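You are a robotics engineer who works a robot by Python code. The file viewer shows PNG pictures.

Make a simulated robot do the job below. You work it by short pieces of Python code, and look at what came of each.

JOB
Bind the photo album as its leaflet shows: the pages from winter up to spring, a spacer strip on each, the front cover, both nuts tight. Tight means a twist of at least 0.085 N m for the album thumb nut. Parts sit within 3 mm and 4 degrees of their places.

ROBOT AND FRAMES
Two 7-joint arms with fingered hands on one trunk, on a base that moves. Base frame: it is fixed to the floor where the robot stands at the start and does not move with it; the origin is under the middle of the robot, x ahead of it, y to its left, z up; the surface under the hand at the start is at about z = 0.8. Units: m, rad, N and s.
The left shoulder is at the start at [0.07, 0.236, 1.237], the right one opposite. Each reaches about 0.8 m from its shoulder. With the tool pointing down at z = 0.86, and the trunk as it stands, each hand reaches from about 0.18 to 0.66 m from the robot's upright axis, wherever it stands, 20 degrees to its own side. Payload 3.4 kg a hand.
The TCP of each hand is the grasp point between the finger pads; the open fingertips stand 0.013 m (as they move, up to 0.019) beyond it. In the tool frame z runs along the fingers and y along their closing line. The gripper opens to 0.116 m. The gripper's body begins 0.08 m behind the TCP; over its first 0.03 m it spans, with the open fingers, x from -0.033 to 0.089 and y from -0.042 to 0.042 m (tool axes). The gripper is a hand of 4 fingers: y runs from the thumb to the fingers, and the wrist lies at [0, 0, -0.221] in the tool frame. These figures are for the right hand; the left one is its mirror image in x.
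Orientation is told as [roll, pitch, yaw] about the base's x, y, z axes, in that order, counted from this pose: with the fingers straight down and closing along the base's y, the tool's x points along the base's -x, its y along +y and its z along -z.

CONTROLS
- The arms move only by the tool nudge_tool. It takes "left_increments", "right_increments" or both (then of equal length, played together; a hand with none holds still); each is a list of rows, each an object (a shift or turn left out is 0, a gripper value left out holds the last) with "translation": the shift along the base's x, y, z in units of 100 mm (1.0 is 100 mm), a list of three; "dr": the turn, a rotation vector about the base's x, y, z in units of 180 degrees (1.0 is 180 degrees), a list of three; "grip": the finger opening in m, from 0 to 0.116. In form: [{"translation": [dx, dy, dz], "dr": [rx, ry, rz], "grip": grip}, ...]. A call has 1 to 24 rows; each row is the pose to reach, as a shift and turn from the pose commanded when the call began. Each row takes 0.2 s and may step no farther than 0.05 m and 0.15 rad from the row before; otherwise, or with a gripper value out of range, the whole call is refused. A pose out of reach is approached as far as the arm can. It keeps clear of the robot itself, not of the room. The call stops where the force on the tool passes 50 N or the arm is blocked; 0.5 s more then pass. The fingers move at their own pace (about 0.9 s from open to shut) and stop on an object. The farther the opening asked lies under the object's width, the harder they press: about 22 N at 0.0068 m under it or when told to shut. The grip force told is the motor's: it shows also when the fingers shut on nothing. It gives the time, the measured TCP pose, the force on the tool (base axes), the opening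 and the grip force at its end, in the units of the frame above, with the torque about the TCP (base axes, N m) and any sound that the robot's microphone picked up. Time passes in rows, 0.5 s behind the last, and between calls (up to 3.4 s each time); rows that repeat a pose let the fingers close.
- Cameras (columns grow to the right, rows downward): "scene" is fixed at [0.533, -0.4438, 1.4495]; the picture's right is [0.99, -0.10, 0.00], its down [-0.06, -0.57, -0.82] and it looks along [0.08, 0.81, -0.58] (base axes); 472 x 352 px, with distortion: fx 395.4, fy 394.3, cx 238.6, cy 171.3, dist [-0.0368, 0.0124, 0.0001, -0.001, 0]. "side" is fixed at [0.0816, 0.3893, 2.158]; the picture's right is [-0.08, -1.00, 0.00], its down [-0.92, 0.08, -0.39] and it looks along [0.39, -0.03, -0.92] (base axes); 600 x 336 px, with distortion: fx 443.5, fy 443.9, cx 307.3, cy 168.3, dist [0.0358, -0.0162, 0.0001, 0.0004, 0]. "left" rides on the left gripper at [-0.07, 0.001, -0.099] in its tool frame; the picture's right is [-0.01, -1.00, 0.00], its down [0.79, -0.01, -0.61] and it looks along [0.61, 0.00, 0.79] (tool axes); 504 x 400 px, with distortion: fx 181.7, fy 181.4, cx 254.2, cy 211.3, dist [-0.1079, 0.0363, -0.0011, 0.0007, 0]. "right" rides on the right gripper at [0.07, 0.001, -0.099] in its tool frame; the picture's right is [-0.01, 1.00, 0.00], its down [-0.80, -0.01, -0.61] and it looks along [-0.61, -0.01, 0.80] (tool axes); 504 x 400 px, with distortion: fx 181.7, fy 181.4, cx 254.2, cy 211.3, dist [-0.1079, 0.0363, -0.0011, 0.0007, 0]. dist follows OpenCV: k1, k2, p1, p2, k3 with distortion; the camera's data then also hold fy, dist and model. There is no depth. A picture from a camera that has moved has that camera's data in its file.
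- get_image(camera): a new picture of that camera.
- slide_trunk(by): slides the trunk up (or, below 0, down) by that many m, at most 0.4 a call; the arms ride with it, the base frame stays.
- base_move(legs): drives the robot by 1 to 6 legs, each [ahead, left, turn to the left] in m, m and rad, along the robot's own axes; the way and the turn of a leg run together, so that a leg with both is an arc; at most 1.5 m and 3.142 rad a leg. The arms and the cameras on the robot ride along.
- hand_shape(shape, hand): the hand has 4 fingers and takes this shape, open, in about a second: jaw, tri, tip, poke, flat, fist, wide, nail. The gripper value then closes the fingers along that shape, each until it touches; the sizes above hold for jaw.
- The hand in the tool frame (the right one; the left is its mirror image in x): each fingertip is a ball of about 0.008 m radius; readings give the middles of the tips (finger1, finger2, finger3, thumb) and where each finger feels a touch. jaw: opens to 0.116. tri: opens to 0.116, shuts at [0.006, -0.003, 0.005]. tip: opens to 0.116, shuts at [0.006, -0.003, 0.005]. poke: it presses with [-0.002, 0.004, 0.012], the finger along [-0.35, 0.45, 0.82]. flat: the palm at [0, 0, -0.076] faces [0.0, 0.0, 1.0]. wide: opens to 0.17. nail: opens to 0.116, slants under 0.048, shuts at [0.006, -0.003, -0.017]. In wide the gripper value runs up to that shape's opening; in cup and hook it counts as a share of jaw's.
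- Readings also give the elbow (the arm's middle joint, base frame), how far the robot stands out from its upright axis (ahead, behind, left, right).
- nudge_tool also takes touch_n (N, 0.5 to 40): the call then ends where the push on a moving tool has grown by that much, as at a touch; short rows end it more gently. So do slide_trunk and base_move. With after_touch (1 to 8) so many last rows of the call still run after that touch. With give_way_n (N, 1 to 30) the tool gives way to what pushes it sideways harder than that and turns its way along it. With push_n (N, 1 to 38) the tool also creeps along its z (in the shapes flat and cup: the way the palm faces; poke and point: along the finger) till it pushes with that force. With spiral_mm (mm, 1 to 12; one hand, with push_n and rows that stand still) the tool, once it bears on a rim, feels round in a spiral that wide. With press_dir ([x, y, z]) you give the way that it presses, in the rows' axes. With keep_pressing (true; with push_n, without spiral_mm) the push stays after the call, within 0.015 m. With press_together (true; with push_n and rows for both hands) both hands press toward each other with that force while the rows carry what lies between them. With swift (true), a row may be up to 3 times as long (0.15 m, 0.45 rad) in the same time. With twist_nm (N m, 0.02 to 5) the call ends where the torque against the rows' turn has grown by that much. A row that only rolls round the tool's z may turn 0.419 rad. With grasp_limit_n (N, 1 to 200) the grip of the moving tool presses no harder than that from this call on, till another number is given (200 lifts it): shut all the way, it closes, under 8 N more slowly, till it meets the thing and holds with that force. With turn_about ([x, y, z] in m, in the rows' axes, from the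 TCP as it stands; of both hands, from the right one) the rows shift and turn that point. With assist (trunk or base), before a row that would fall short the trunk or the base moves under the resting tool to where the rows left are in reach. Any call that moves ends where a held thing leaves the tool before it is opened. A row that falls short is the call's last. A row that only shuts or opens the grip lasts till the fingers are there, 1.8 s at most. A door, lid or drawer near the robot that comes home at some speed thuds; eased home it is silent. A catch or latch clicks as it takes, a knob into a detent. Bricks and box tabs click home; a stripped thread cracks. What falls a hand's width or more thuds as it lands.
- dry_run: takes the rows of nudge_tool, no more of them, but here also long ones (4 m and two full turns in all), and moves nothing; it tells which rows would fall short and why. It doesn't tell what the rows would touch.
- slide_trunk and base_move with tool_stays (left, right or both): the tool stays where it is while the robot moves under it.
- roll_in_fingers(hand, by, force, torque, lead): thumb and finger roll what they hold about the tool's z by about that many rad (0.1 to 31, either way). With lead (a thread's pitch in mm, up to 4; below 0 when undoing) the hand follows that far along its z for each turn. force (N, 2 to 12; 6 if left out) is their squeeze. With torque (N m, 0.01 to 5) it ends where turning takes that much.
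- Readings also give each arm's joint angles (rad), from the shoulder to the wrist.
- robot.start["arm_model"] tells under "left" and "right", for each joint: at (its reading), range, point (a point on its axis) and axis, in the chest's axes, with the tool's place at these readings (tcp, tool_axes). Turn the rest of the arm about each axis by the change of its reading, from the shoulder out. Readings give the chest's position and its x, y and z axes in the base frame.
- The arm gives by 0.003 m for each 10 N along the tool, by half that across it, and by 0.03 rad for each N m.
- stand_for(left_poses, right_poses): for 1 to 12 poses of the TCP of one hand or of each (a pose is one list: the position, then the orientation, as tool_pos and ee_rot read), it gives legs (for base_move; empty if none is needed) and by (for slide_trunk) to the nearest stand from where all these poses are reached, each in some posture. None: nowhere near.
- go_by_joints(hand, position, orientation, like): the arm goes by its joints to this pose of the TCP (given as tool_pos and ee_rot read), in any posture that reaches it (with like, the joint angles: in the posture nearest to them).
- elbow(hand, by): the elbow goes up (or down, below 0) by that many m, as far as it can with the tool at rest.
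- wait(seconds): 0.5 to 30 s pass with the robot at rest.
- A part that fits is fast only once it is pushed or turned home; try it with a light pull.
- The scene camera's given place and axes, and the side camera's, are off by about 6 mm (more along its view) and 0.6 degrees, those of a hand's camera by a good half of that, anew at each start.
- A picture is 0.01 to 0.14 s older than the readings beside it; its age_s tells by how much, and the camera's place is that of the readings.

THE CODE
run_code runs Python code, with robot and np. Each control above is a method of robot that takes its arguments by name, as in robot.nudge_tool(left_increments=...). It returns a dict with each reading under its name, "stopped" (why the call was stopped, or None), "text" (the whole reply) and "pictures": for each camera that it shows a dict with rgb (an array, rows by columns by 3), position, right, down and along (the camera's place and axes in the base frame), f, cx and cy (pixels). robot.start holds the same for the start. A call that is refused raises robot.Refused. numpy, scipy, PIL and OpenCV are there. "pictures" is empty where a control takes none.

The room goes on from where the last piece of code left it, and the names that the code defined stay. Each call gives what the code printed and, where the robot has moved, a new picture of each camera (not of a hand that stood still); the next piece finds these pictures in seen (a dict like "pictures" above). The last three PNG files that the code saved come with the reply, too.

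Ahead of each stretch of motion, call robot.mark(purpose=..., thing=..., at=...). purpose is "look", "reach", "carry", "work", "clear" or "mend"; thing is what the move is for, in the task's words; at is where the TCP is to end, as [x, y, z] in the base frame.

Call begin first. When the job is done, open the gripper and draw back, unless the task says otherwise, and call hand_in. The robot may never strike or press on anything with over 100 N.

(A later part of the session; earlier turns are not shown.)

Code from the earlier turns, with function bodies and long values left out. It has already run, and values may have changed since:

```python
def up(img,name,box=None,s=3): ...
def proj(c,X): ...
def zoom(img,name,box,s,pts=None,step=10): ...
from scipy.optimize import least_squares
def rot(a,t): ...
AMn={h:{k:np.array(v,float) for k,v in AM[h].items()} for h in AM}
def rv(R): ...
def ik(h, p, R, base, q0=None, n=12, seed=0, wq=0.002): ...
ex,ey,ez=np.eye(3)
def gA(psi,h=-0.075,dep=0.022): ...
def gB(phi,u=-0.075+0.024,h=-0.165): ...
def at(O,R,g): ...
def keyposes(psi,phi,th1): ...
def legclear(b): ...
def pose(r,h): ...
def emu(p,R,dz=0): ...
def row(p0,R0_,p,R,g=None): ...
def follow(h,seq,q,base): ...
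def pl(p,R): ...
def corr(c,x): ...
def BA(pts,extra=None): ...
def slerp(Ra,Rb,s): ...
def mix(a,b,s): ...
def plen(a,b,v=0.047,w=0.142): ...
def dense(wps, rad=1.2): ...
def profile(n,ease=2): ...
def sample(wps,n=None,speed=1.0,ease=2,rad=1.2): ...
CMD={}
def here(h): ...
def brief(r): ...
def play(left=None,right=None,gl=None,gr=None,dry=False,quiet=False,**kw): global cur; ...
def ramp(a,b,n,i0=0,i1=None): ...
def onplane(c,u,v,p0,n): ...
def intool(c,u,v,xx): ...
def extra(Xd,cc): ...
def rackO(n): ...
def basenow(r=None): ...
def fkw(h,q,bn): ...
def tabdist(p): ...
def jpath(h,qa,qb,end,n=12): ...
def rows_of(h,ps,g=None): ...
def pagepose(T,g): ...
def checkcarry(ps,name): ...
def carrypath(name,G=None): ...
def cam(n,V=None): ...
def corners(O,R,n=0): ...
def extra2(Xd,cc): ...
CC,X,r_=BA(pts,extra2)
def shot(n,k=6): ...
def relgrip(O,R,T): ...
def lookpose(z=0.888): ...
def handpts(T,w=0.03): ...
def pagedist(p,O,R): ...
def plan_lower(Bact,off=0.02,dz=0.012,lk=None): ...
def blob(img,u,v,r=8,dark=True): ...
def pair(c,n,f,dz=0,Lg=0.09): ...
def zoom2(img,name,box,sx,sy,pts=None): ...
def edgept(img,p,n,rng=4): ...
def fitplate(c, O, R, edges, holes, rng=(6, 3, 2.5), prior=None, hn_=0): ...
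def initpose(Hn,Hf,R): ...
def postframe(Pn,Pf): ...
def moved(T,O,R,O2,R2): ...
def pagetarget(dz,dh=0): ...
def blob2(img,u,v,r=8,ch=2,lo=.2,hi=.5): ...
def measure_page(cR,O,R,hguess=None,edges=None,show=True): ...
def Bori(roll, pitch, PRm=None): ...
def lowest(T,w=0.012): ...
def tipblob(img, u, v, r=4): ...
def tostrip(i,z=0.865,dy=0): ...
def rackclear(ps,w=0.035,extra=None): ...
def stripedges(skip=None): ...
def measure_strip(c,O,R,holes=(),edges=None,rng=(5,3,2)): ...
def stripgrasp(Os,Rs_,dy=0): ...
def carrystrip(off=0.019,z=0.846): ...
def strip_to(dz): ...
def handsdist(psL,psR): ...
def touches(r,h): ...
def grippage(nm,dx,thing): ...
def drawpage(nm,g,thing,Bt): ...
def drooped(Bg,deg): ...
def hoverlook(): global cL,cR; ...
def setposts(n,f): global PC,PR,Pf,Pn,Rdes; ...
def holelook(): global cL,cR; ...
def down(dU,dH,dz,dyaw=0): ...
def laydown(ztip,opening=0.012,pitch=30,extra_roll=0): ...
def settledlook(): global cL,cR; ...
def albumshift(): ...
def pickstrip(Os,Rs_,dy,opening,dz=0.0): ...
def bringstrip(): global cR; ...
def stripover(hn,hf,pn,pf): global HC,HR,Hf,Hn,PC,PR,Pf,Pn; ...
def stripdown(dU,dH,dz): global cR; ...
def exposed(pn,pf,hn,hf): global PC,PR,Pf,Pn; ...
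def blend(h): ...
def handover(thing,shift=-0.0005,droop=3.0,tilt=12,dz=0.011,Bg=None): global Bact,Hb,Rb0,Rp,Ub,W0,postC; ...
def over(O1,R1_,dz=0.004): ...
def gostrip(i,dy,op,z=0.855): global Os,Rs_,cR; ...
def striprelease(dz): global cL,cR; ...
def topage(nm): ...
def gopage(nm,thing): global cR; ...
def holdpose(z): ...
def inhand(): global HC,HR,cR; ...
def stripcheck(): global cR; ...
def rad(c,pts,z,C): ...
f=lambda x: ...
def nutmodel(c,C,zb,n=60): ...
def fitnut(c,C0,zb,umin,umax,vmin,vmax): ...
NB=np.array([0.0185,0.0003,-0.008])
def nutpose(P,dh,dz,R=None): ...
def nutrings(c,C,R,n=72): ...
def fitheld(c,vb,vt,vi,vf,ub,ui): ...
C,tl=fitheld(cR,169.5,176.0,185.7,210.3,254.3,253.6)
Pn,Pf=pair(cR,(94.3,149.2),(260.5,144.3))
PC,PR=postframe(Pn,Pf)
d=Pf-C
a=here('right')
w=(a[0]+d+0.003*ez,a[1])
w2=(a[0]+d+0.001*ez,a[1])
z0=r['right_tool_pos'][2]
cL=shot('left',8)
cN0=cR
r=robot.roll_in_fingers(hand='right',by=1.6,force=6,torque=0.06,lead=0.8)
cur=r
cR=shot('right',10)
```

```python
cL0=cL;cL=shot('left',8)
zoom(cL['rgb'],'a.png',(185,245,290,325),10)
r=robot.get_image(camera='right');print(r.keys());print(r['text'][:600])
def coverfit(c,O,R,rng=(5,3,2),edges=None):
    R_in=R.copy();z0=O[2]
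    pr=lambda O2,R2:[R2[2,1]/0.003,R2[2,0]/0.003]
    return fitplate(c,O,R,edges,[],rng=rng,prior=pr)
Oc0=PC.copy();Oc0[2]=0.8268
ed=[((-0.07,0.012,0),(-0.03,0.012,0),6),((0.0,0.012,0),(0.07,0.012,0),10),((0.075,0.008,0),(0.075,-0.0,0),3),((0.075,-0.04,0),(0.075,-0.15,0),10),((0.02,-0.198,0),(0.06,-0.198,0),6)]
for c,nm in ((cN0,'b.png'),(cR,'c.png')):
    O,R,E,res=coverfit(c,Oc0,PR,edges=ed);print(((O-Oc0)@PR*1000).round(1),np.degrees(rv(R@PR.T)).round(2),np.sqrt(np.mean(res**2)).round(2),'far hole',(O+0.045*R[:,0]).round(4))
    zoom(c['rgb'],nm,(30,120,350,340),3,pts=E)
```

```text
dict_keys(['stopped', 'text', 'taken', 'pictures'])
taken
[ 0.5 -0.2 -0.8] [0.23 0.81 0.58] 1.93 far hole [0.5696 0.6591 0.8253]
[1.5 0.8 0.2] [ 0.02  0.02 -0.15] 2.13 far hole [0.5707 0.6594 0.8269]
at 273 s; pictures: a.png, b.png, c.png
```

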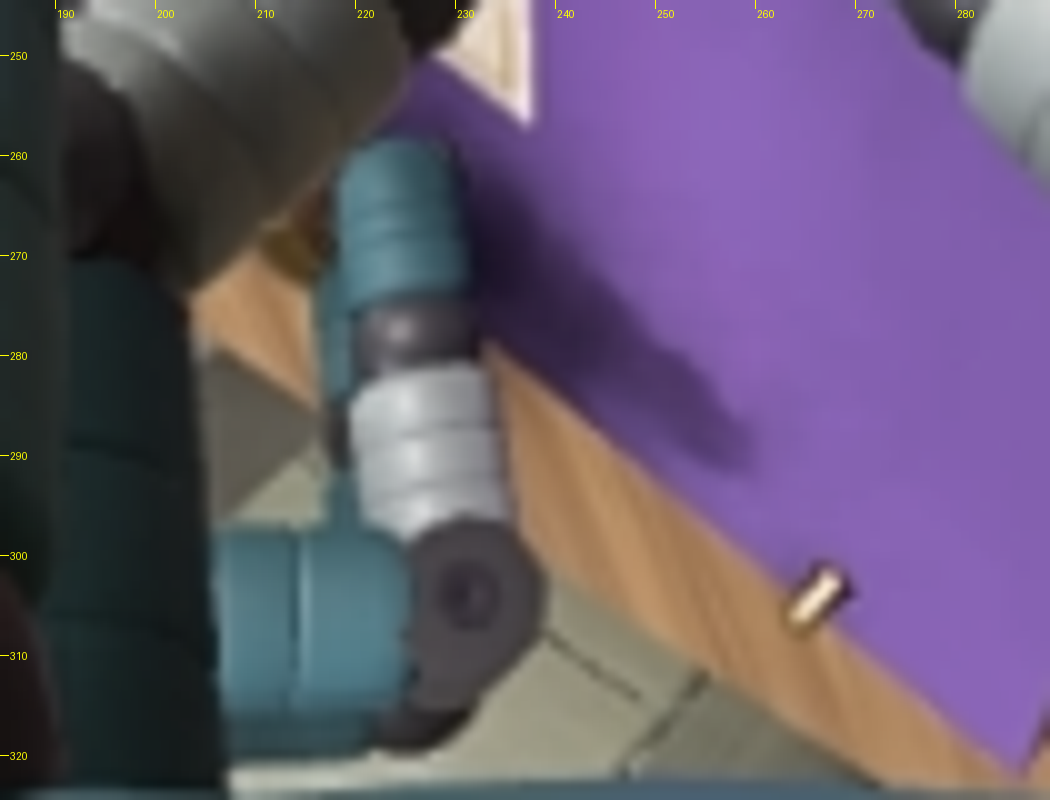

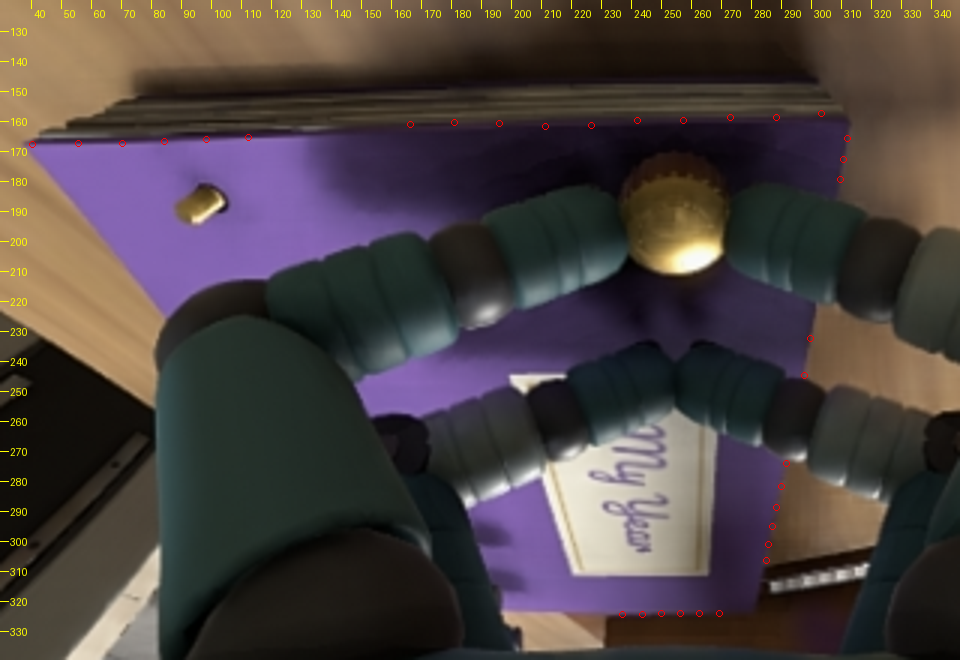

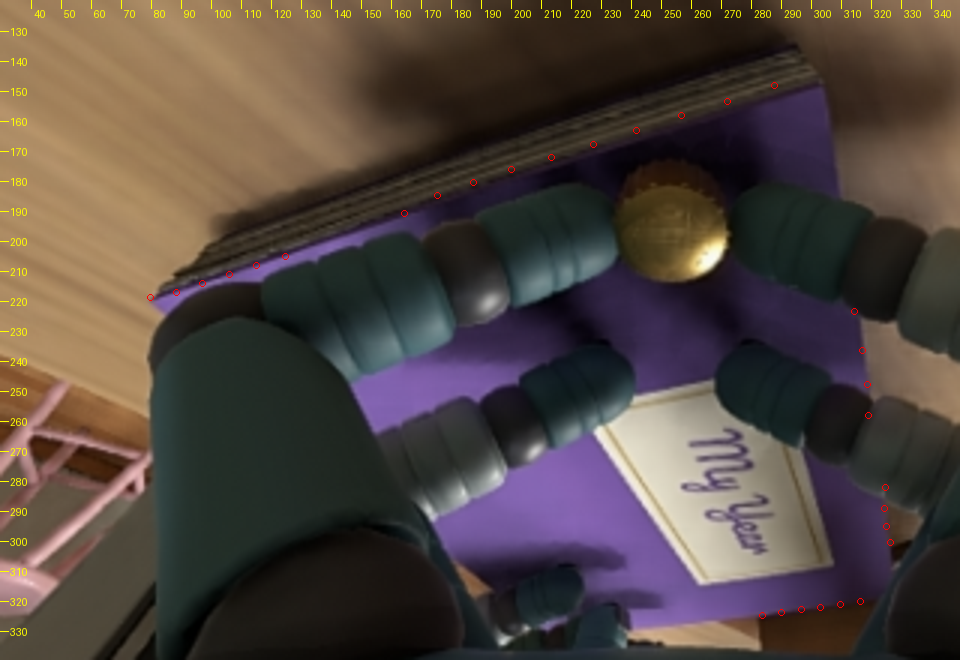

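```python
def fitnut2(c,C0,vb,vt,vf,umin,umax,zs=0.002):
    def f(x):
        b,t,i=nutrings(c,C0+x,np.eye(3));return np.r_[b[:,1].min()-vb,t[:,1].min()-vt,max(t[:,1].max(),i[:,1].max())-vf,t[:,0].min()-umin,t[:,0].max()-umax,x[2]/zs]
    s=least_squares(f,np.zeros(3)+1e-5,x_scale=.001);return C0+s.x,s.fun
Hf_=O+0.045*R[:,0]
for dz in (0,0.001,0.002,0.003,0.004,0.005):
    b,t,i=nutrings(cR,Hf_+dz*ez,np.eye(3));print(dz,b[:,1].min().round(1),t[:,1].min().round(1),t[:,1].max().round(1),t[:,0].min().round(1),t[:,0].max().round(1))
C,res=fitnut2(cR,Hf_+0.002*ez,172.7,180.3,213.7,233.3,272.7);pT,RT=pose(cur,'right');print(C.round(4),res.round(2),((C-pT)@RT).round(4))
print(proj(cR,[pT+RT@np.array(t) for t in cur['right_fingertips']]).round(1))
r=robot.dry_run(right_increments=[{'dr':[0,0,0.13*k]} for k in range(1,12)]);print(r.keys(),r['text'])
print(AMn['right']['range'])
```

```text
0 167.2 174.7 207.9 226.9 265.7
0.001 168.0 175.6 209.1 226.6 265.8
0.002 168.9 176.6 210.2 226.4 265.9
0.003 169.7 177.6 211.4 226.1 266.0
0.004 170.6 178.6 212.6 225.8 266.1
0.005 171.5 179.7 213.8 225.6 266.2
[0.5726 0.6561 0.8294] [-0.13  0.28 -0.22  0.1  -0.1   0.24] [ 0.0182 -0.0018 -0.0092]
[[291.6 195.5]
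 [283.2 247.4]
 [232.1 248.2]
 [223.4 197.1]]
dict_keys(['stopped', 'text', 'every row is in reach', 'right fingertips at the last pose, as now bent (base frame)', 'pictures']) every row is in reach
right fingertips at the last pose, as now bent (base frame): [[0.568, 0.613, 0.836], [0.54, 0.639, 0.837], [0.562, 0.663, 0.837], [0.59, 0.637, 0.836]]
[[-1.15192  2.96706]
 [-0.40143  2.56563]
 [-2.56563  2.56563]
 [ 0.03491  2.51327]
 [-2.86234  2.86234]
 [-2.00713  2.00713]
 [-3.00197  3.00197]]
at 273 s; pictures: scene, side
```

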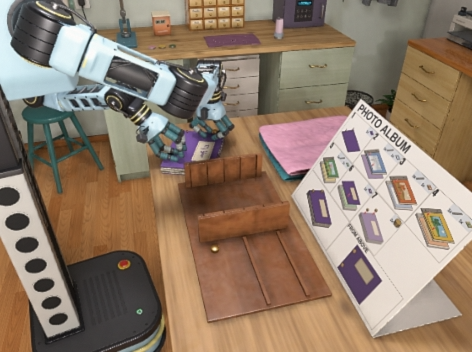

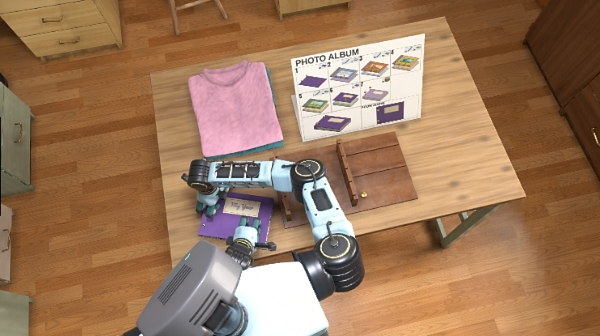

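```python
g_=np.clip(cR['rgb'].astype(float)**0.7*7.5,0,255).astype(np.uint8)
zoom(g_,'a.png',(285,128,320,165),20,step=5);zoom(g_,'b.png',(68,200,103,232),20,step=5)
g0=np.clip(cN0['rgb'].astype(float)**0.7*7.5,0,255).astype(np.uint8)
zoom(g0,'c.png',(290,140,325,175),20,step=5)
```

```text
at 273 s; pictures: a.png, b.png, c.png
```

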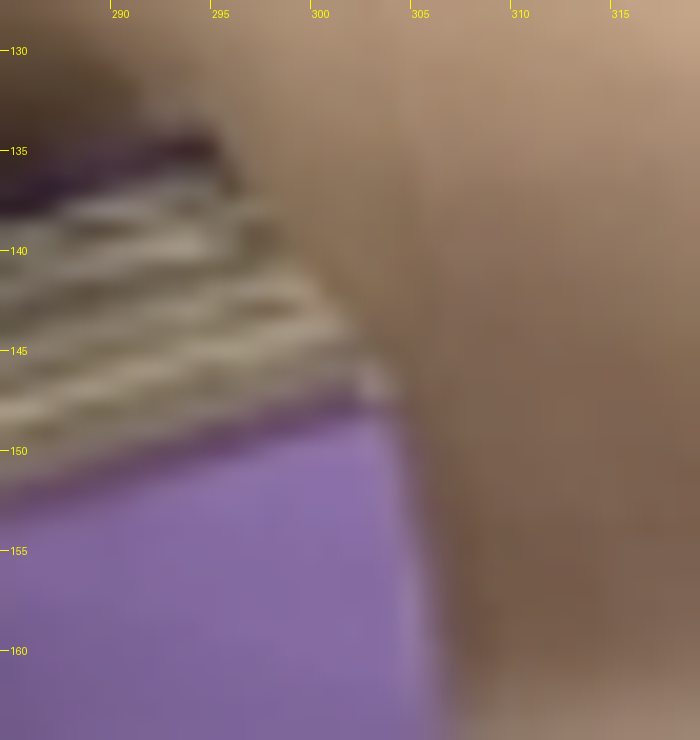

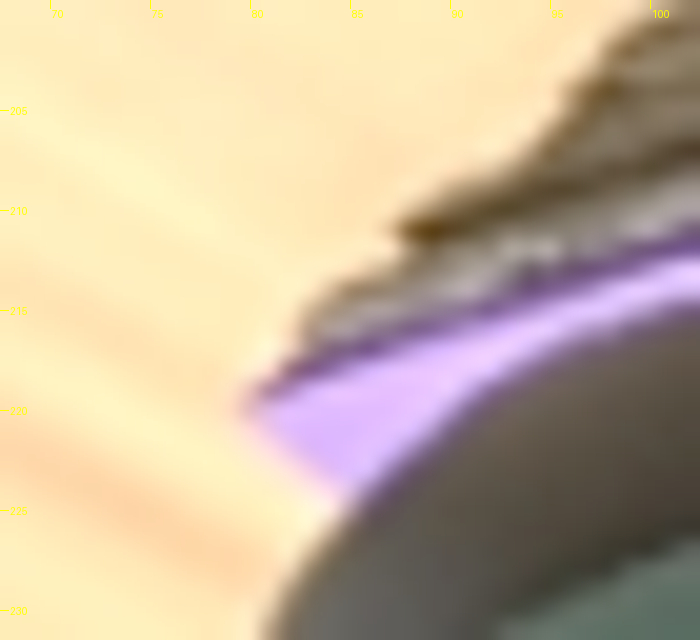

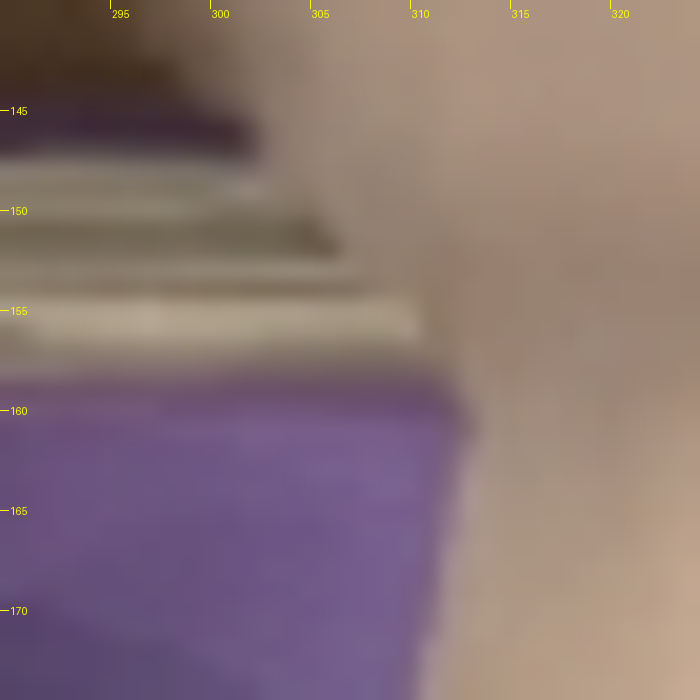

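```python
def covercorners(c,n,f):
    a,b=pair(c,n,f,Lg=0.15);Cc,Rc=postframe(a,b);return Cc-0.012*Rc[:,1],Rc
for c,n,f,nv in ((cN0,(38.5,168),(313.2,160.1),(170.0,177.3,211.4,235.3,273.0)),(cR,(79.5,219.8),(304.4,148.2),(172.7,180.3,213.7,233.3,272.7))):
    Oc,Rc=covercorners(c,n,f);H_=Oc+0.045*Rc[:,0]
    C,res=fitnut2(c,H_+0.002*ez,*nv,zs=0.01)
    print('far hole',H_.round(4),np.degrees(np.arctan2(Rc[1,0],Rc[0,0])).round(2),'nut-hole mm',((C-H_)@Rc*1000).round(1),res.round(2))
    for dz in (0,0.002,0.004):
        b,t,i=nutrings(c,H_+dz*ez,np.eye(3));print('   ',dz,b[:,1].min().round(1),t[:,1].min().round(1),t[:,1].max().round(1),t[:,0].min().round(1),t[:,0].max().round(1))
pT,RT=pose(cur,'right');ta=(RT@np.array([0.019,0,0])).tolist()
try:
    r=robot.dry_run(right_increments=[{'dr':[0,0,0.13*k]} for k in range(1,12)],turn_about=ta);print(r['text'])
except Exception as e: print('ERR',e)
```

```text
far hole [0.5697 0.6582 0.8248] -11.27 nut-hole mm [-0.5 -1.2  3.5] [ 0.14  0.48 -0.68 -0.54  0.54  0.15]
    0 165.1 172.1 205.0 236.1 273.9
    0.002 166.7 174.0 207.2 235.7 274.3
    0.004 168.3 175.9 209.4 235.4 274.7
far hole [0.5727 0.6565 0.8258] -13.12 nut-hole mm [ 0.1 -0.1  4. ] [-0.19  0.26 -0.1   0.   -0.    0.2 ]
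    0 169.0 176.4 208.9 233.7 271.8
    0.002 170.6 178.4 211.2 233.4 272.1
    0.004 172.3 180.4 213.5 233.0 272.4
every row is in reach
right fingertips at the last pose, as now bent (base frame): [[0.563, 0.642, 0.836], [0.536, 0.668, 0.837], [0.558, 0.692, 0.837], [0.586, 0.666, 0.836]]
at 273 s; pictures: scene, side
```

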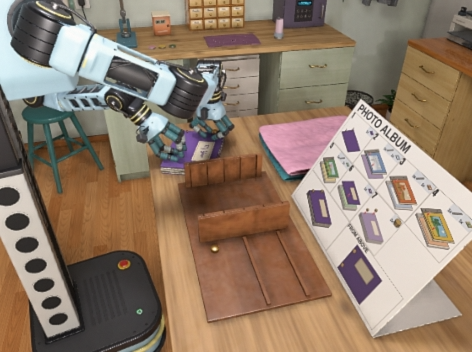

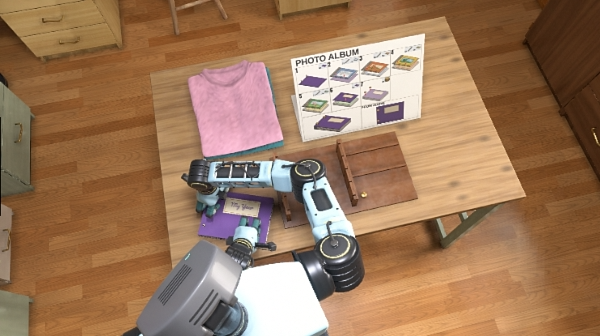

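```python
AX=np.array([0.019,0.0,0.0])
def axtorque(r):
    pT,RT=pose(r,'right');F=np.array(r['right_ft_force']);T=np.array(r['right_wrist_torque']);return (T-np.cross(RT@AX,F))[2]
def turnrows(angles,grips=None,dz=None,shift=np.zeros(3)):
    rows=[]
    for i,t in enumerate(angles):
        d={'dr':[0,0,-t/np.pi],'translation':(10*(shift+(0 if dz is None else dz[i])*ez)).tolist()}
        if grips is not None and grips[i] is not None: d['grip']=grips[i]
        rows.append(d)
    return rows
def turn(angles,grips=None,dz=None,shift=np.zeros(3),**kw):
    global cur
    pT,RT=pose(cur,'right');y0=cur['right_ee_rot'][2];ax0=pT+RT@AX
    r=robot.nudge_tool(right_increments=turnrows(angles,grips,dz,shift),turn_about=(RT@AX).tolist(),**kw);cur=r;CMD.pop('right',None)
    p1,R1=pose(r,'right');brief(r);print('  axis',(p1+R1@AX).round(4),'moved mm',((p1+R1@AX-ax0)*1000).round(1),'torque about nut',round(axtorque(r),3),r['right_fingertips'])
    return r
def nutlook():
    global cR
    cR=shot('right',10);g_=np.clip(cR['rgb'].astype(float)**0.7*7.0,0,255).astype(np.uint8)
    up(g_,'a.png',s=2);zoom(g_,'b.png',(214,150,294,225),12,step=5)
pT,RT=pose(cur,'right');CMD.pop('right',None)
a=here('right');b=(a[0]-0.0005*RT[:,1]+0.0008*ez,a[1])
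r=play(right=[b,b],gr=[None,0.0],grasp_limit_n=6)
r=turn([0.05,0.15,0.28,0.42,0.56,0.70,0.82,0.88],push_n=2,twist_nm=0.12)
nutlook()
```

```text
err right [ 0.5 -0.4 -1. ] [ 0.     0.    -0.002]
t 274.7 stopped: None
  left [0.4645, 0.5251, 0.8445] [0.702, 0.0, -1.775] F [-0.6, 0.4, 7.4] T [-0.03, 0.05, -0.01] w 0.0044 gf 0.1 q [-0.239, -0.033, -0.918, 1.92, 2.714, 1.121, -2.817]
  right [0.5652, 0.6394, 0.82] [-0.002, 0.002, -2.099] F [0.2, -0.2, 0.3] T [0.04, 0.02, -0.02] w 0.0088 gf 6.3 q [1.035, 0.26, -1.471, 1.309, 1.077, -1.396, 1.944]
  | left_still pressing with: 8
  | left_touch: [-, -, [0.019, -0.0151, 0.0112], [-0.0185, -0.0142, 0.0119]]
  | right_touch: [[0.0191, 0.0082, -0.0181], -, -, [0.0173, -0.0085, -0.0178]]
  | right joints allow a turn about the tool's z of: [1.571, -4.887]
t 277.0 stopped: None
  left [0.4646, 0.5251, 0.8448] [0.703, 0.0, -1.773] F [-0.8, -0.2, 9.2] T [0.04, 0.04, 0.12] w 0.0053 gf 0.1 q [-0.239, -0.033, -0.918, 1.918, 2.71, 1.121, -2.815]
  right [0.5545, 0.6506, 0.8176] [0.0, 0.003, -2.978] F [-0.1, -0.9, 1.0] T [-0.03, -0.02, 0.0] w 0.0086 gf 6.0 q [0.932, 0.199, -1.337, 1.285, 0.944, -1.473, 2.798]
  | left_still pressing with: 8
  | left_touch: [-, -, [0.0185, -0.0139, 0.0117], [-0.0177, -0.015, 0.0118]]
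  | right_touch: [[0.0192, 0.0087, -0.0162], -, -, [0.0187, -0.0094, -0.0183]]
  | right joints allow a turn about the tool's z of: [0.524, -5.934]
  axis [0.5732 0.6537 0.8177] moved mm [-1.5 -2.1 -2.4] torque about nut 0.017 [[0.019, 0.0131, -0.0169], [-0.019, 0.006, -0.0192], [-0.0183, -0.0067, -0.0188], [0.0189, -0.0149, -0.0183]]
at 277 s; pictures: scene, right, side, a.png, b.png
```

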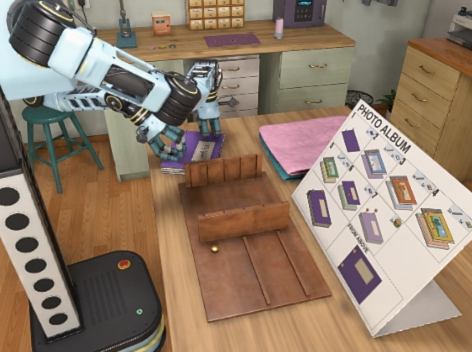

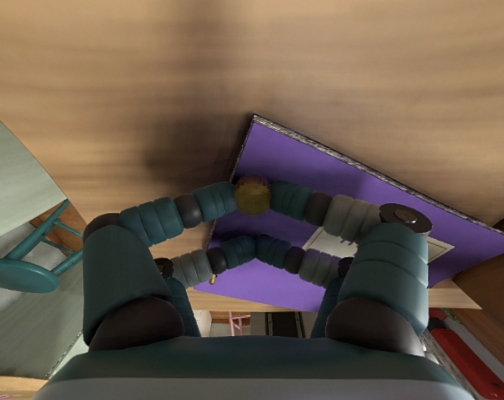

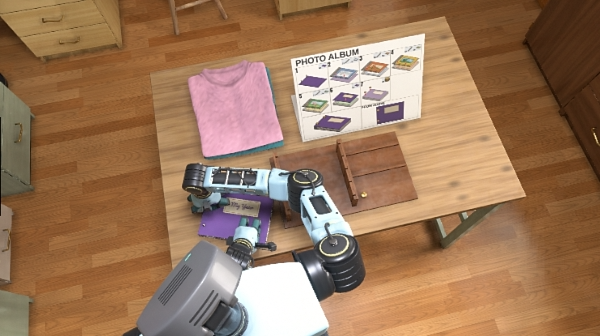

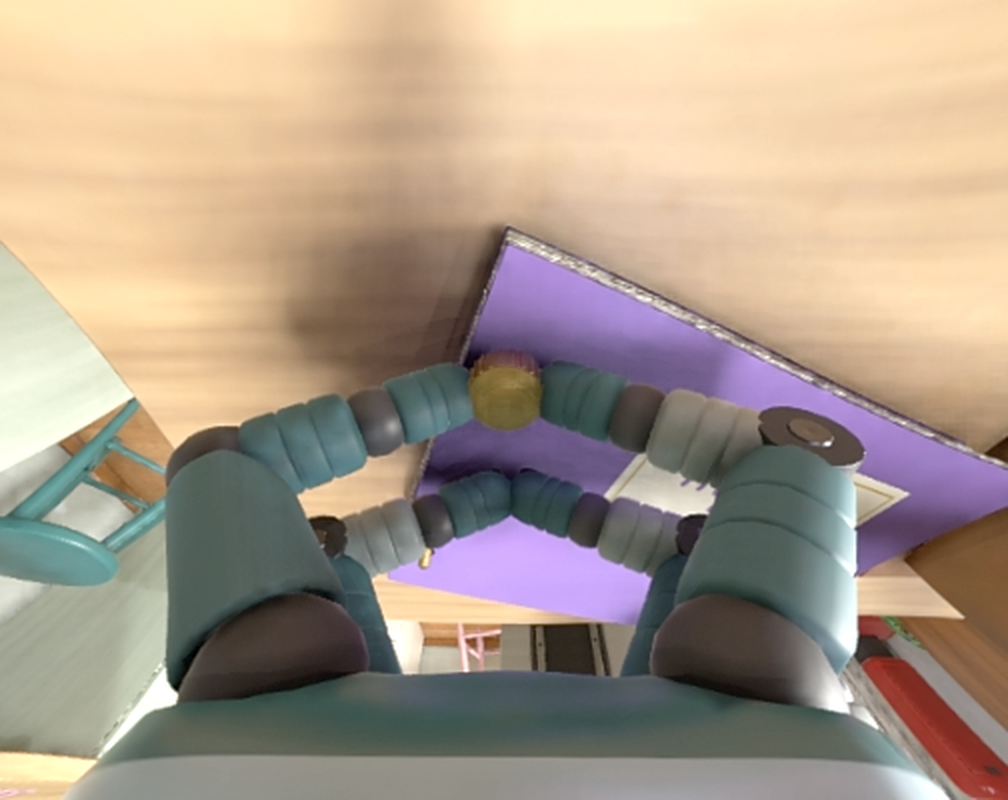

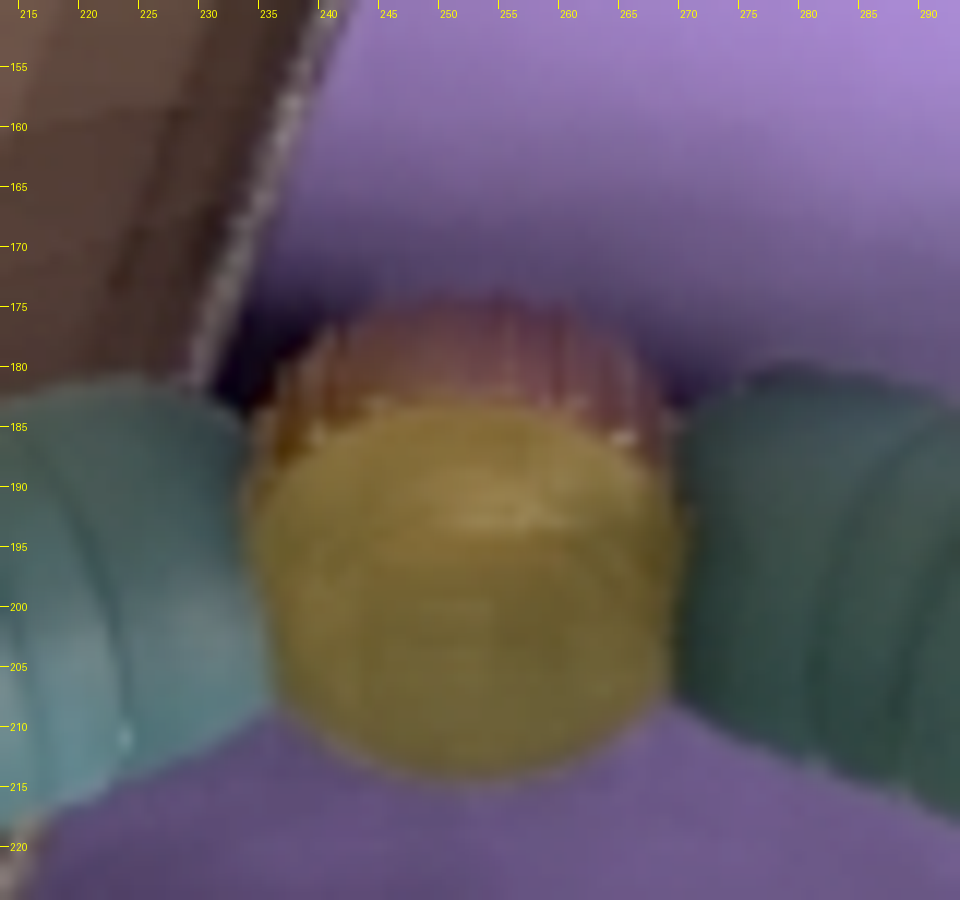

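```python
g_=np.clip(cR['rgb'].astype(float)**0.7*7.0,0,255).astype(np.uint8)
zoom(g_,'a.png',(236,106,276,141),20,step=5);zoom(g_,'b.png',(185,265,225,300),20,step=5)
cL=shot('left',8);zoom(cL['rgb'],'c.png',(185,245,290,325),10)
```

```text
at 277 s; pictures: a.png, b.png, c.png
```

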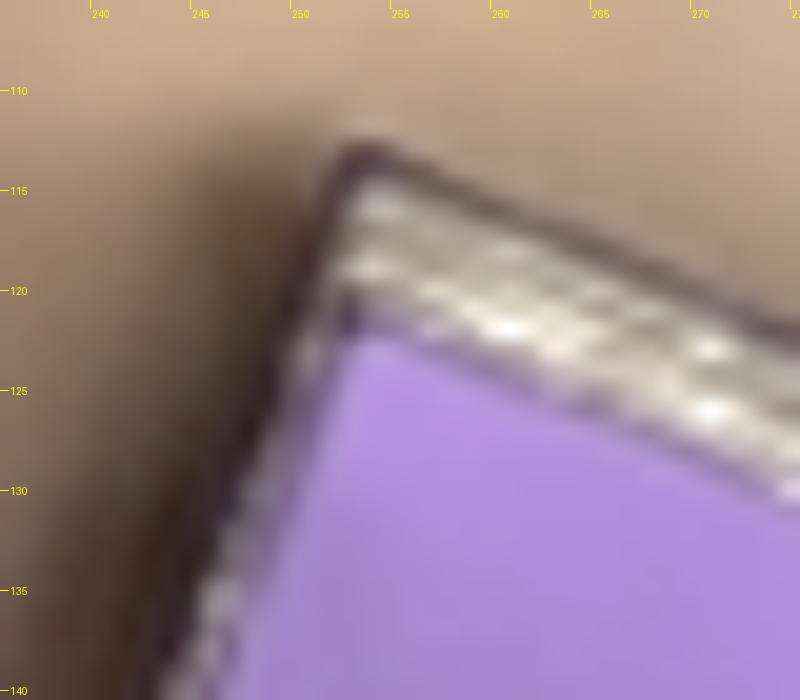

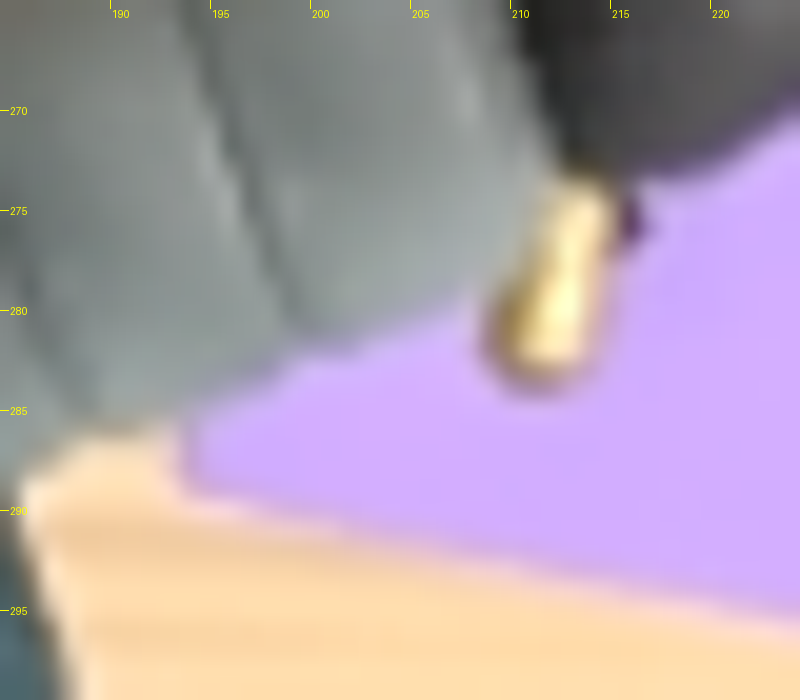

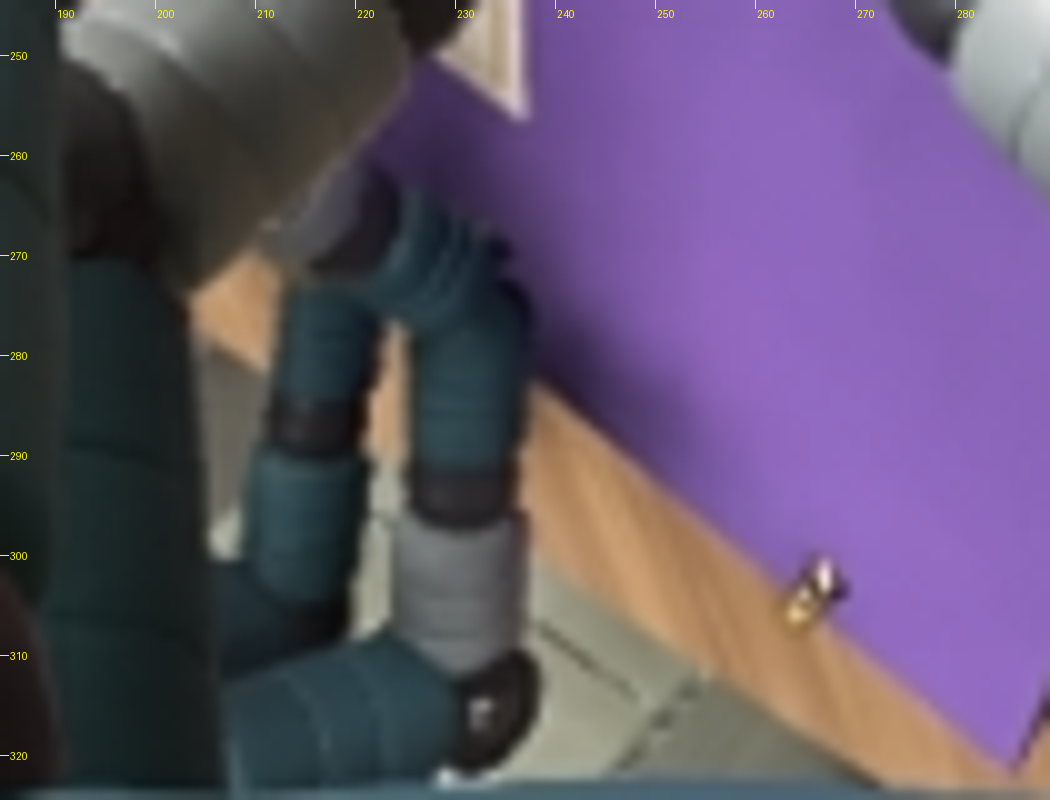

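```python
def gap(c,n,f,nv,post=0.045):
    Oc,Rc=covercorners(c,n,f);H_=Oc+post*Rc[:,0]
    C,res=fitnut2(c,H_+0.002*ez,*nv,zs=0.01)
    pT,RT=pose(cur,'right')
    print('hole',H_.round(4),np.degrees(np.arctan2(Rc[1,0],Rc[0,0])).round(2),'nut-hole mm',((C-H_)@Rc*1000).round(1),res.round(2),'camera above cover',(c['position'][2]-H_[2]).round(4),'above nut base',(c['position'][2]-C[2]).round(4))
    for dz in (0,0.002,0.004):
        b,t,i=nutrings(c,H_+dz*ez,np.eye(3));print('   ',dz,b[:,1].min().round(1),t[:,1].min().round(1),t[:,1].max().round(1),t[:,0].min().round(1),t[:,0].max().round(1))
gap(cR,(193.6,289.2),(253.2,122.2),(173.7,182,215.3,233.2,271.7))
print(cN0['position'],CC['right'])
```

```text
hole [0.5726 0.6567 0.8262] -12.9 nut-hole mm [-1.1  0.   2.5] [ 0.29  0.1  -0.41 -0.37  0.37  0.05] camera above cover 0.0852 above nut base 0.0827
    0 170.0 177.6 210.5 234.1 272.7
    0.002 171.7 179.6 212.8 233.7 273.1
    0.004 173.4 181.7 215.2 233.3 273.4
[0.5792115  0.70395789 0.91334409] [-0.00115882 -0.00034495  0.00569501  0.00153319  0.00280485 -0.00066871]
at 277 s; pictures: none, as the robot has not moved
```

```python
def ramp_angles(total,step=0.38,ease=2):
    n=int(np.ceil(abs(total)/step))+ease
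    w=np.ones(n)
    for i in range(ease): w[i]=w[-1-i]=(i+1)/(ease+1)
    while abs(total)/w.sum()>step: w=np.insert(w,ease,1.0)
    return list(np.cumsum(w)/w.sum()*total)
an=[0.0]+ramp_angles(-5.45);print(len(an))
pT,RT=pose(cur,'right')
d=robot.dry_run(right_increments=turnrows(an,dz=[0.0018]*len(an)),turn_about=(RT@AX).tolist());print(d['text'])
if d['every row is in reach']:
    try:
        r=turn(an,grips=[0.028]+[None]*(len(an)-1),dz=[0.0018]*len(an))
        nutlook()
    except robot.Refused as e: print('refused',e)
```

```text
18
every row is in reach
right fingertips at the last pose, as now bent (base frame): [[0.567, 0.644, 0.836], [0.541, 0.673, 0.838], [0.549, 0.683, 0.838], [0.584, 0.666, 0.837]]
at 277 s; pictures: scene, side
```

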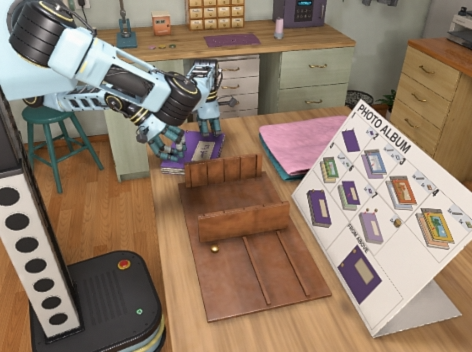

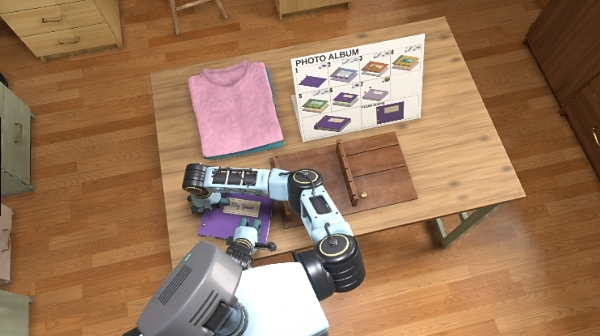

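```python
dz=[0.0]+[0.001]+[0.0018]*(len(an)-2)
try:
    r=turn(an,grips=[0.028]+[None]*(len(an)-1),dz=dz)
    nutlook()
except robot.Refused as e: print('refused',e)
```

```text
refused row 3 steps farther than a row can; nothing moved
at 277 s; pictures: scene, side
```

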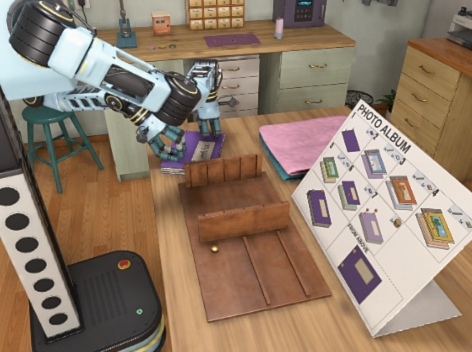

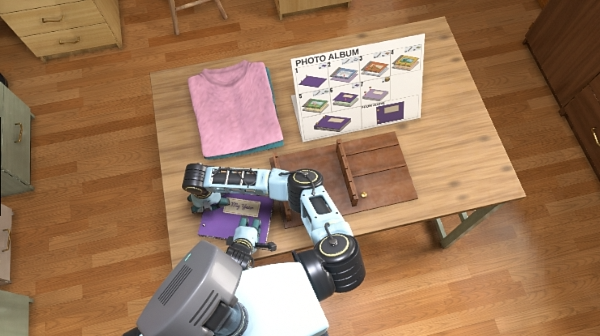

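```python
dz=[0.0]+[0.0018]*(len(an)-1)
try:
    r=turn(an,grips=[0.028]+[None]*(len(an)-1),dz=dz);SW={}
except robot.Refused as e:
    print('refused',e);SW={'swift':True}
    an2=[0.0]+ramp_angles(-5.45,step=0.30);an2+=[an2[-1]]
    r=turn(an2,grips=[0.028]+[None]*(len(an2)-1),dz=[0.0]+[0.0018]*(len(an2)-1),**SW)
nutlook()
```

```text
refused row 3 steps farther than a row can; nothing moved
t 282.6 stopped: None
  left [0.4642, 0.525, 0.8448] [0.702, 0.0, -1.774] F [-1.3, -0.3, 8.6] T [0.0, 0.03, 0.04] w 0.0051 gf 0.1 q [-0.241, -0.033, -0.922, 1.923, 2.71, 1.126, -2.815]
  right [0.5604, 0.6664, 0.8194] [-0.001, 0.007, 2.471] F [0.3, -0.9, -0.4] T [0.02, -0.03, 0.02] w 0.0288 gf 0.1 q [1.25, 0.14, -1.78, 1.197, 1.349, -1.23, -2.56]
  | left_still pressing with: 8
  | left_touch: [-, -, [0.0182, -0.0128, 0.0116], [-0.0177, -0.0149, 0.0117]]
  | right joints allow a turn about the tool's z of: [6.109, -0.349]
  axis [0.5753 0.6546 0.8195] moved mm [2.  0.9 1.9] torque about nut 0.03 [[0.0192, 0.0237, -0.0182], [-0.0189, 0.0221, -0.0177], [-0.0195, -0.022, -0.0183], [0.0189, -0.0222, -0.0169]]
at 283 s; pictures: scene, right, side, a.png, b.png
```

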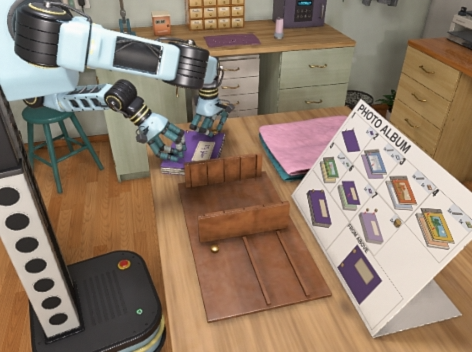

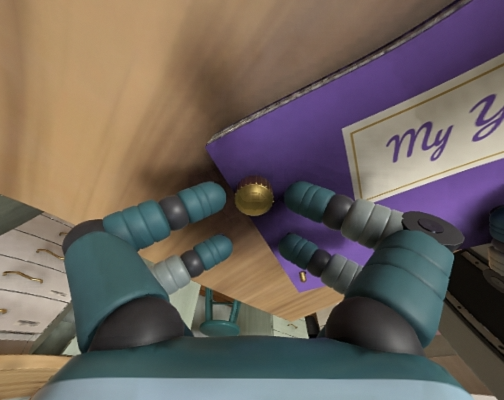

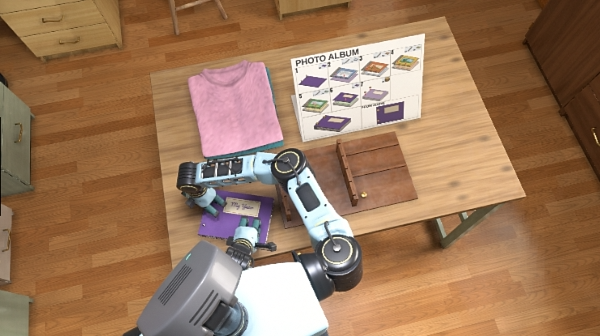

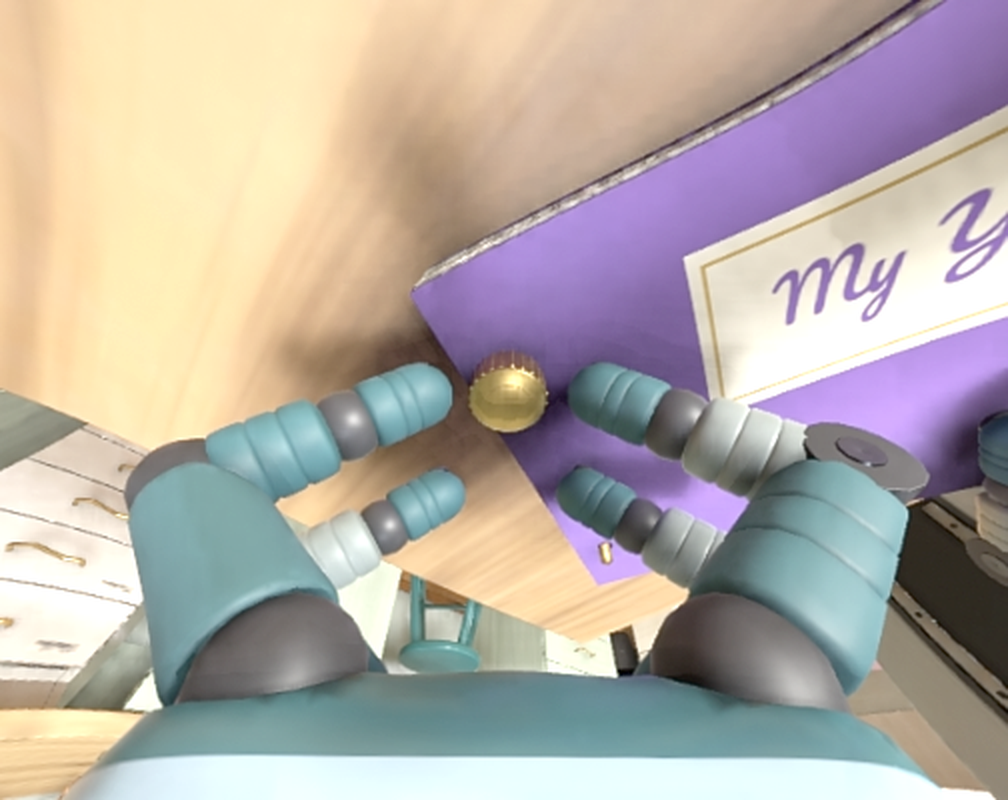

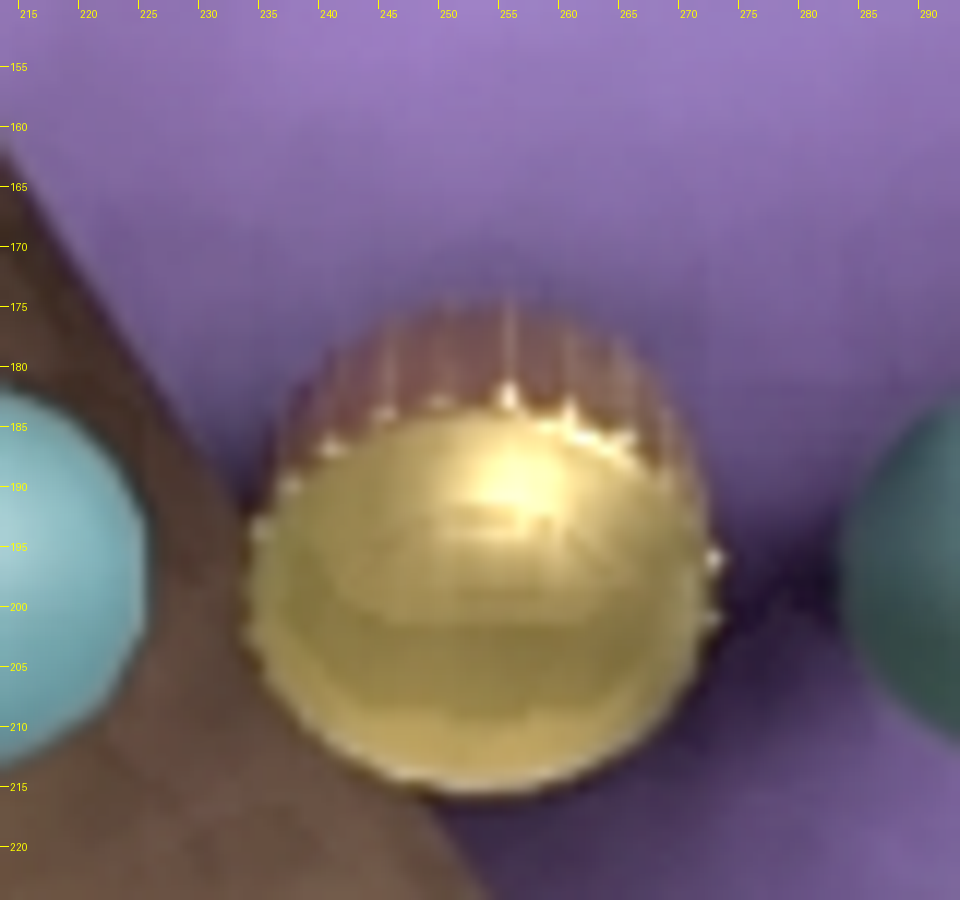

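```python
g_=np.clip(cR['rgb'].astype(float)**0.7*7.0,0,255).astype(np.uint8)
zoom(g_,'a.png',(192,128,227,160),20,step=5);zoom(g_,'b.png',(282,265,322,300),20,step=5)
gap(cR,(298.6,291.8),(205.8,145.0),(174.3,182.5,215.9,233.8,273.4))
```

```text
hole [0.5746 0.6556 0.8255] -13.56 nut-hole mm [-0.3  1.3  5.1] [ 0.06  0.08 -0.16 -0.08  0.08  0.31] camera above cover 0.0867 above nut base 0.0817
    0 168.5 175.8 208.6 236.5 274.7
    0.002 170.1 177.8 210.8 236.2 275.1
    0.004 171.8 179.8 213.1 235.9 275.5
at 283 s; pictures: a.png, b.png
```

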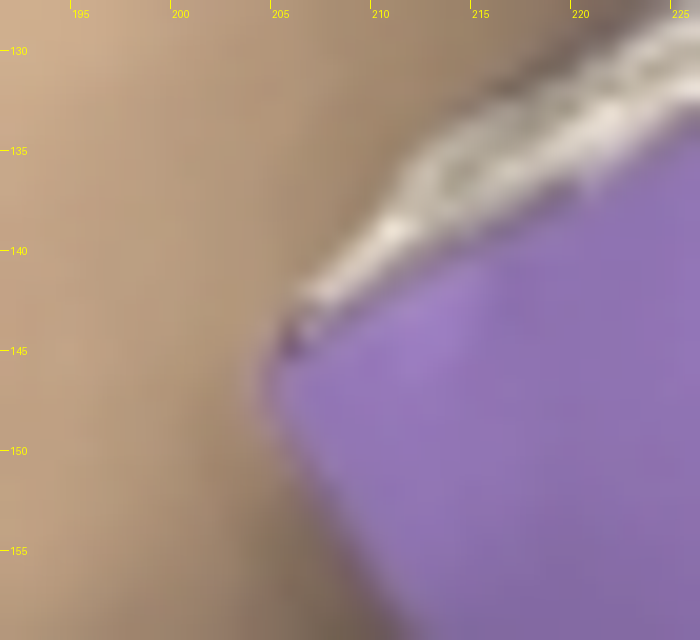

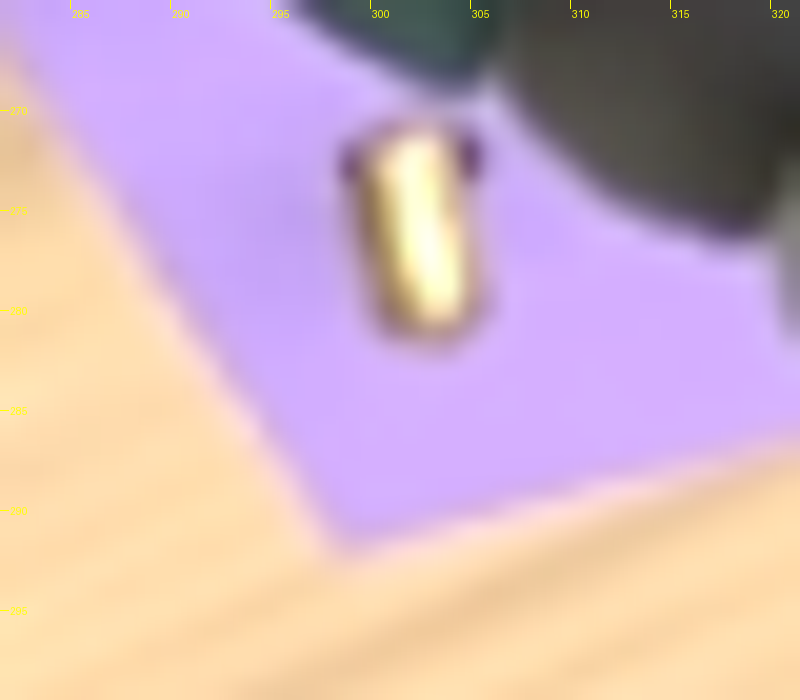

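```python
a=here('right');RT=a[1]
b=(a[0]-0.0005*RT[:,0]-0.0004*RT[:,1]+0.0008*ez,a[1])
r=play(right=[b,b],gr=[None,0.0],quiet=True);print(r['right_gripper_force'],r.get('right_touch'),r['right_ft_force'])
if touches(r,'right')>=2:
    an=ramp_angles(5.45,step=0.28);print(len(an))
    r=turn(an,dz=[-0.0016*t/5.45 for t in an],swift=True,twist_nm=0.10)
nutlook()
```

```text
0.1 [[0.0191, 0.0083, -0.0187], None, None, [0.0179, -0.0091, -0.0188]] [0.5, 0.2, 0.3]
22
t 289.6 stopped: None
  left [0.4641, 0.5249, 0.8447] [0.702, 0.0, -1.776] F [-1.3, 0.9, 7.1] T [-0.02, 0.03, -0.06] w 0.0048 gf 0.1 q [-0.239, -0.031, -0.92, 1.923, 2.716, 1.124, -2.819]
  right [0.5546, 0.6532, 0.8193] [0.0, 0.003, -2.975] F [1.1, -2.1, -0.4] T [0.02, 0.03, 0.01] w 0.0083 gf 5.8 q [0.939, 0.195, -1.342, 1.283, 0.949, -1.473, 2.801]
  | left_still pressing with: 8
  | left_touch: [-, -, [0.0184, -0.0155, 0.011], [-0.0185, -0.0145, 0.0115]]
  | right_touch: [[0.0181, 0.0087, -0.0181], -, -, [0.0195, -0.0088, -0.0187]]
  | right joints allow a turn about the tool's z of: [0.524, -5.934]
  axis [0.5733 0.6564 0.8194] moved mm [-2.   1.  -1.3] torque about nut 0.053 [[0.0186, 0.0151, -0.0181], [-0.0198, 0.0047, -0.0162], [-0.0192, -0.0058, -0.0181], [0.0192, -0.0146, -0.0186]]
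at 290 s; pictures: scene, right, side, a.png, b.png
```

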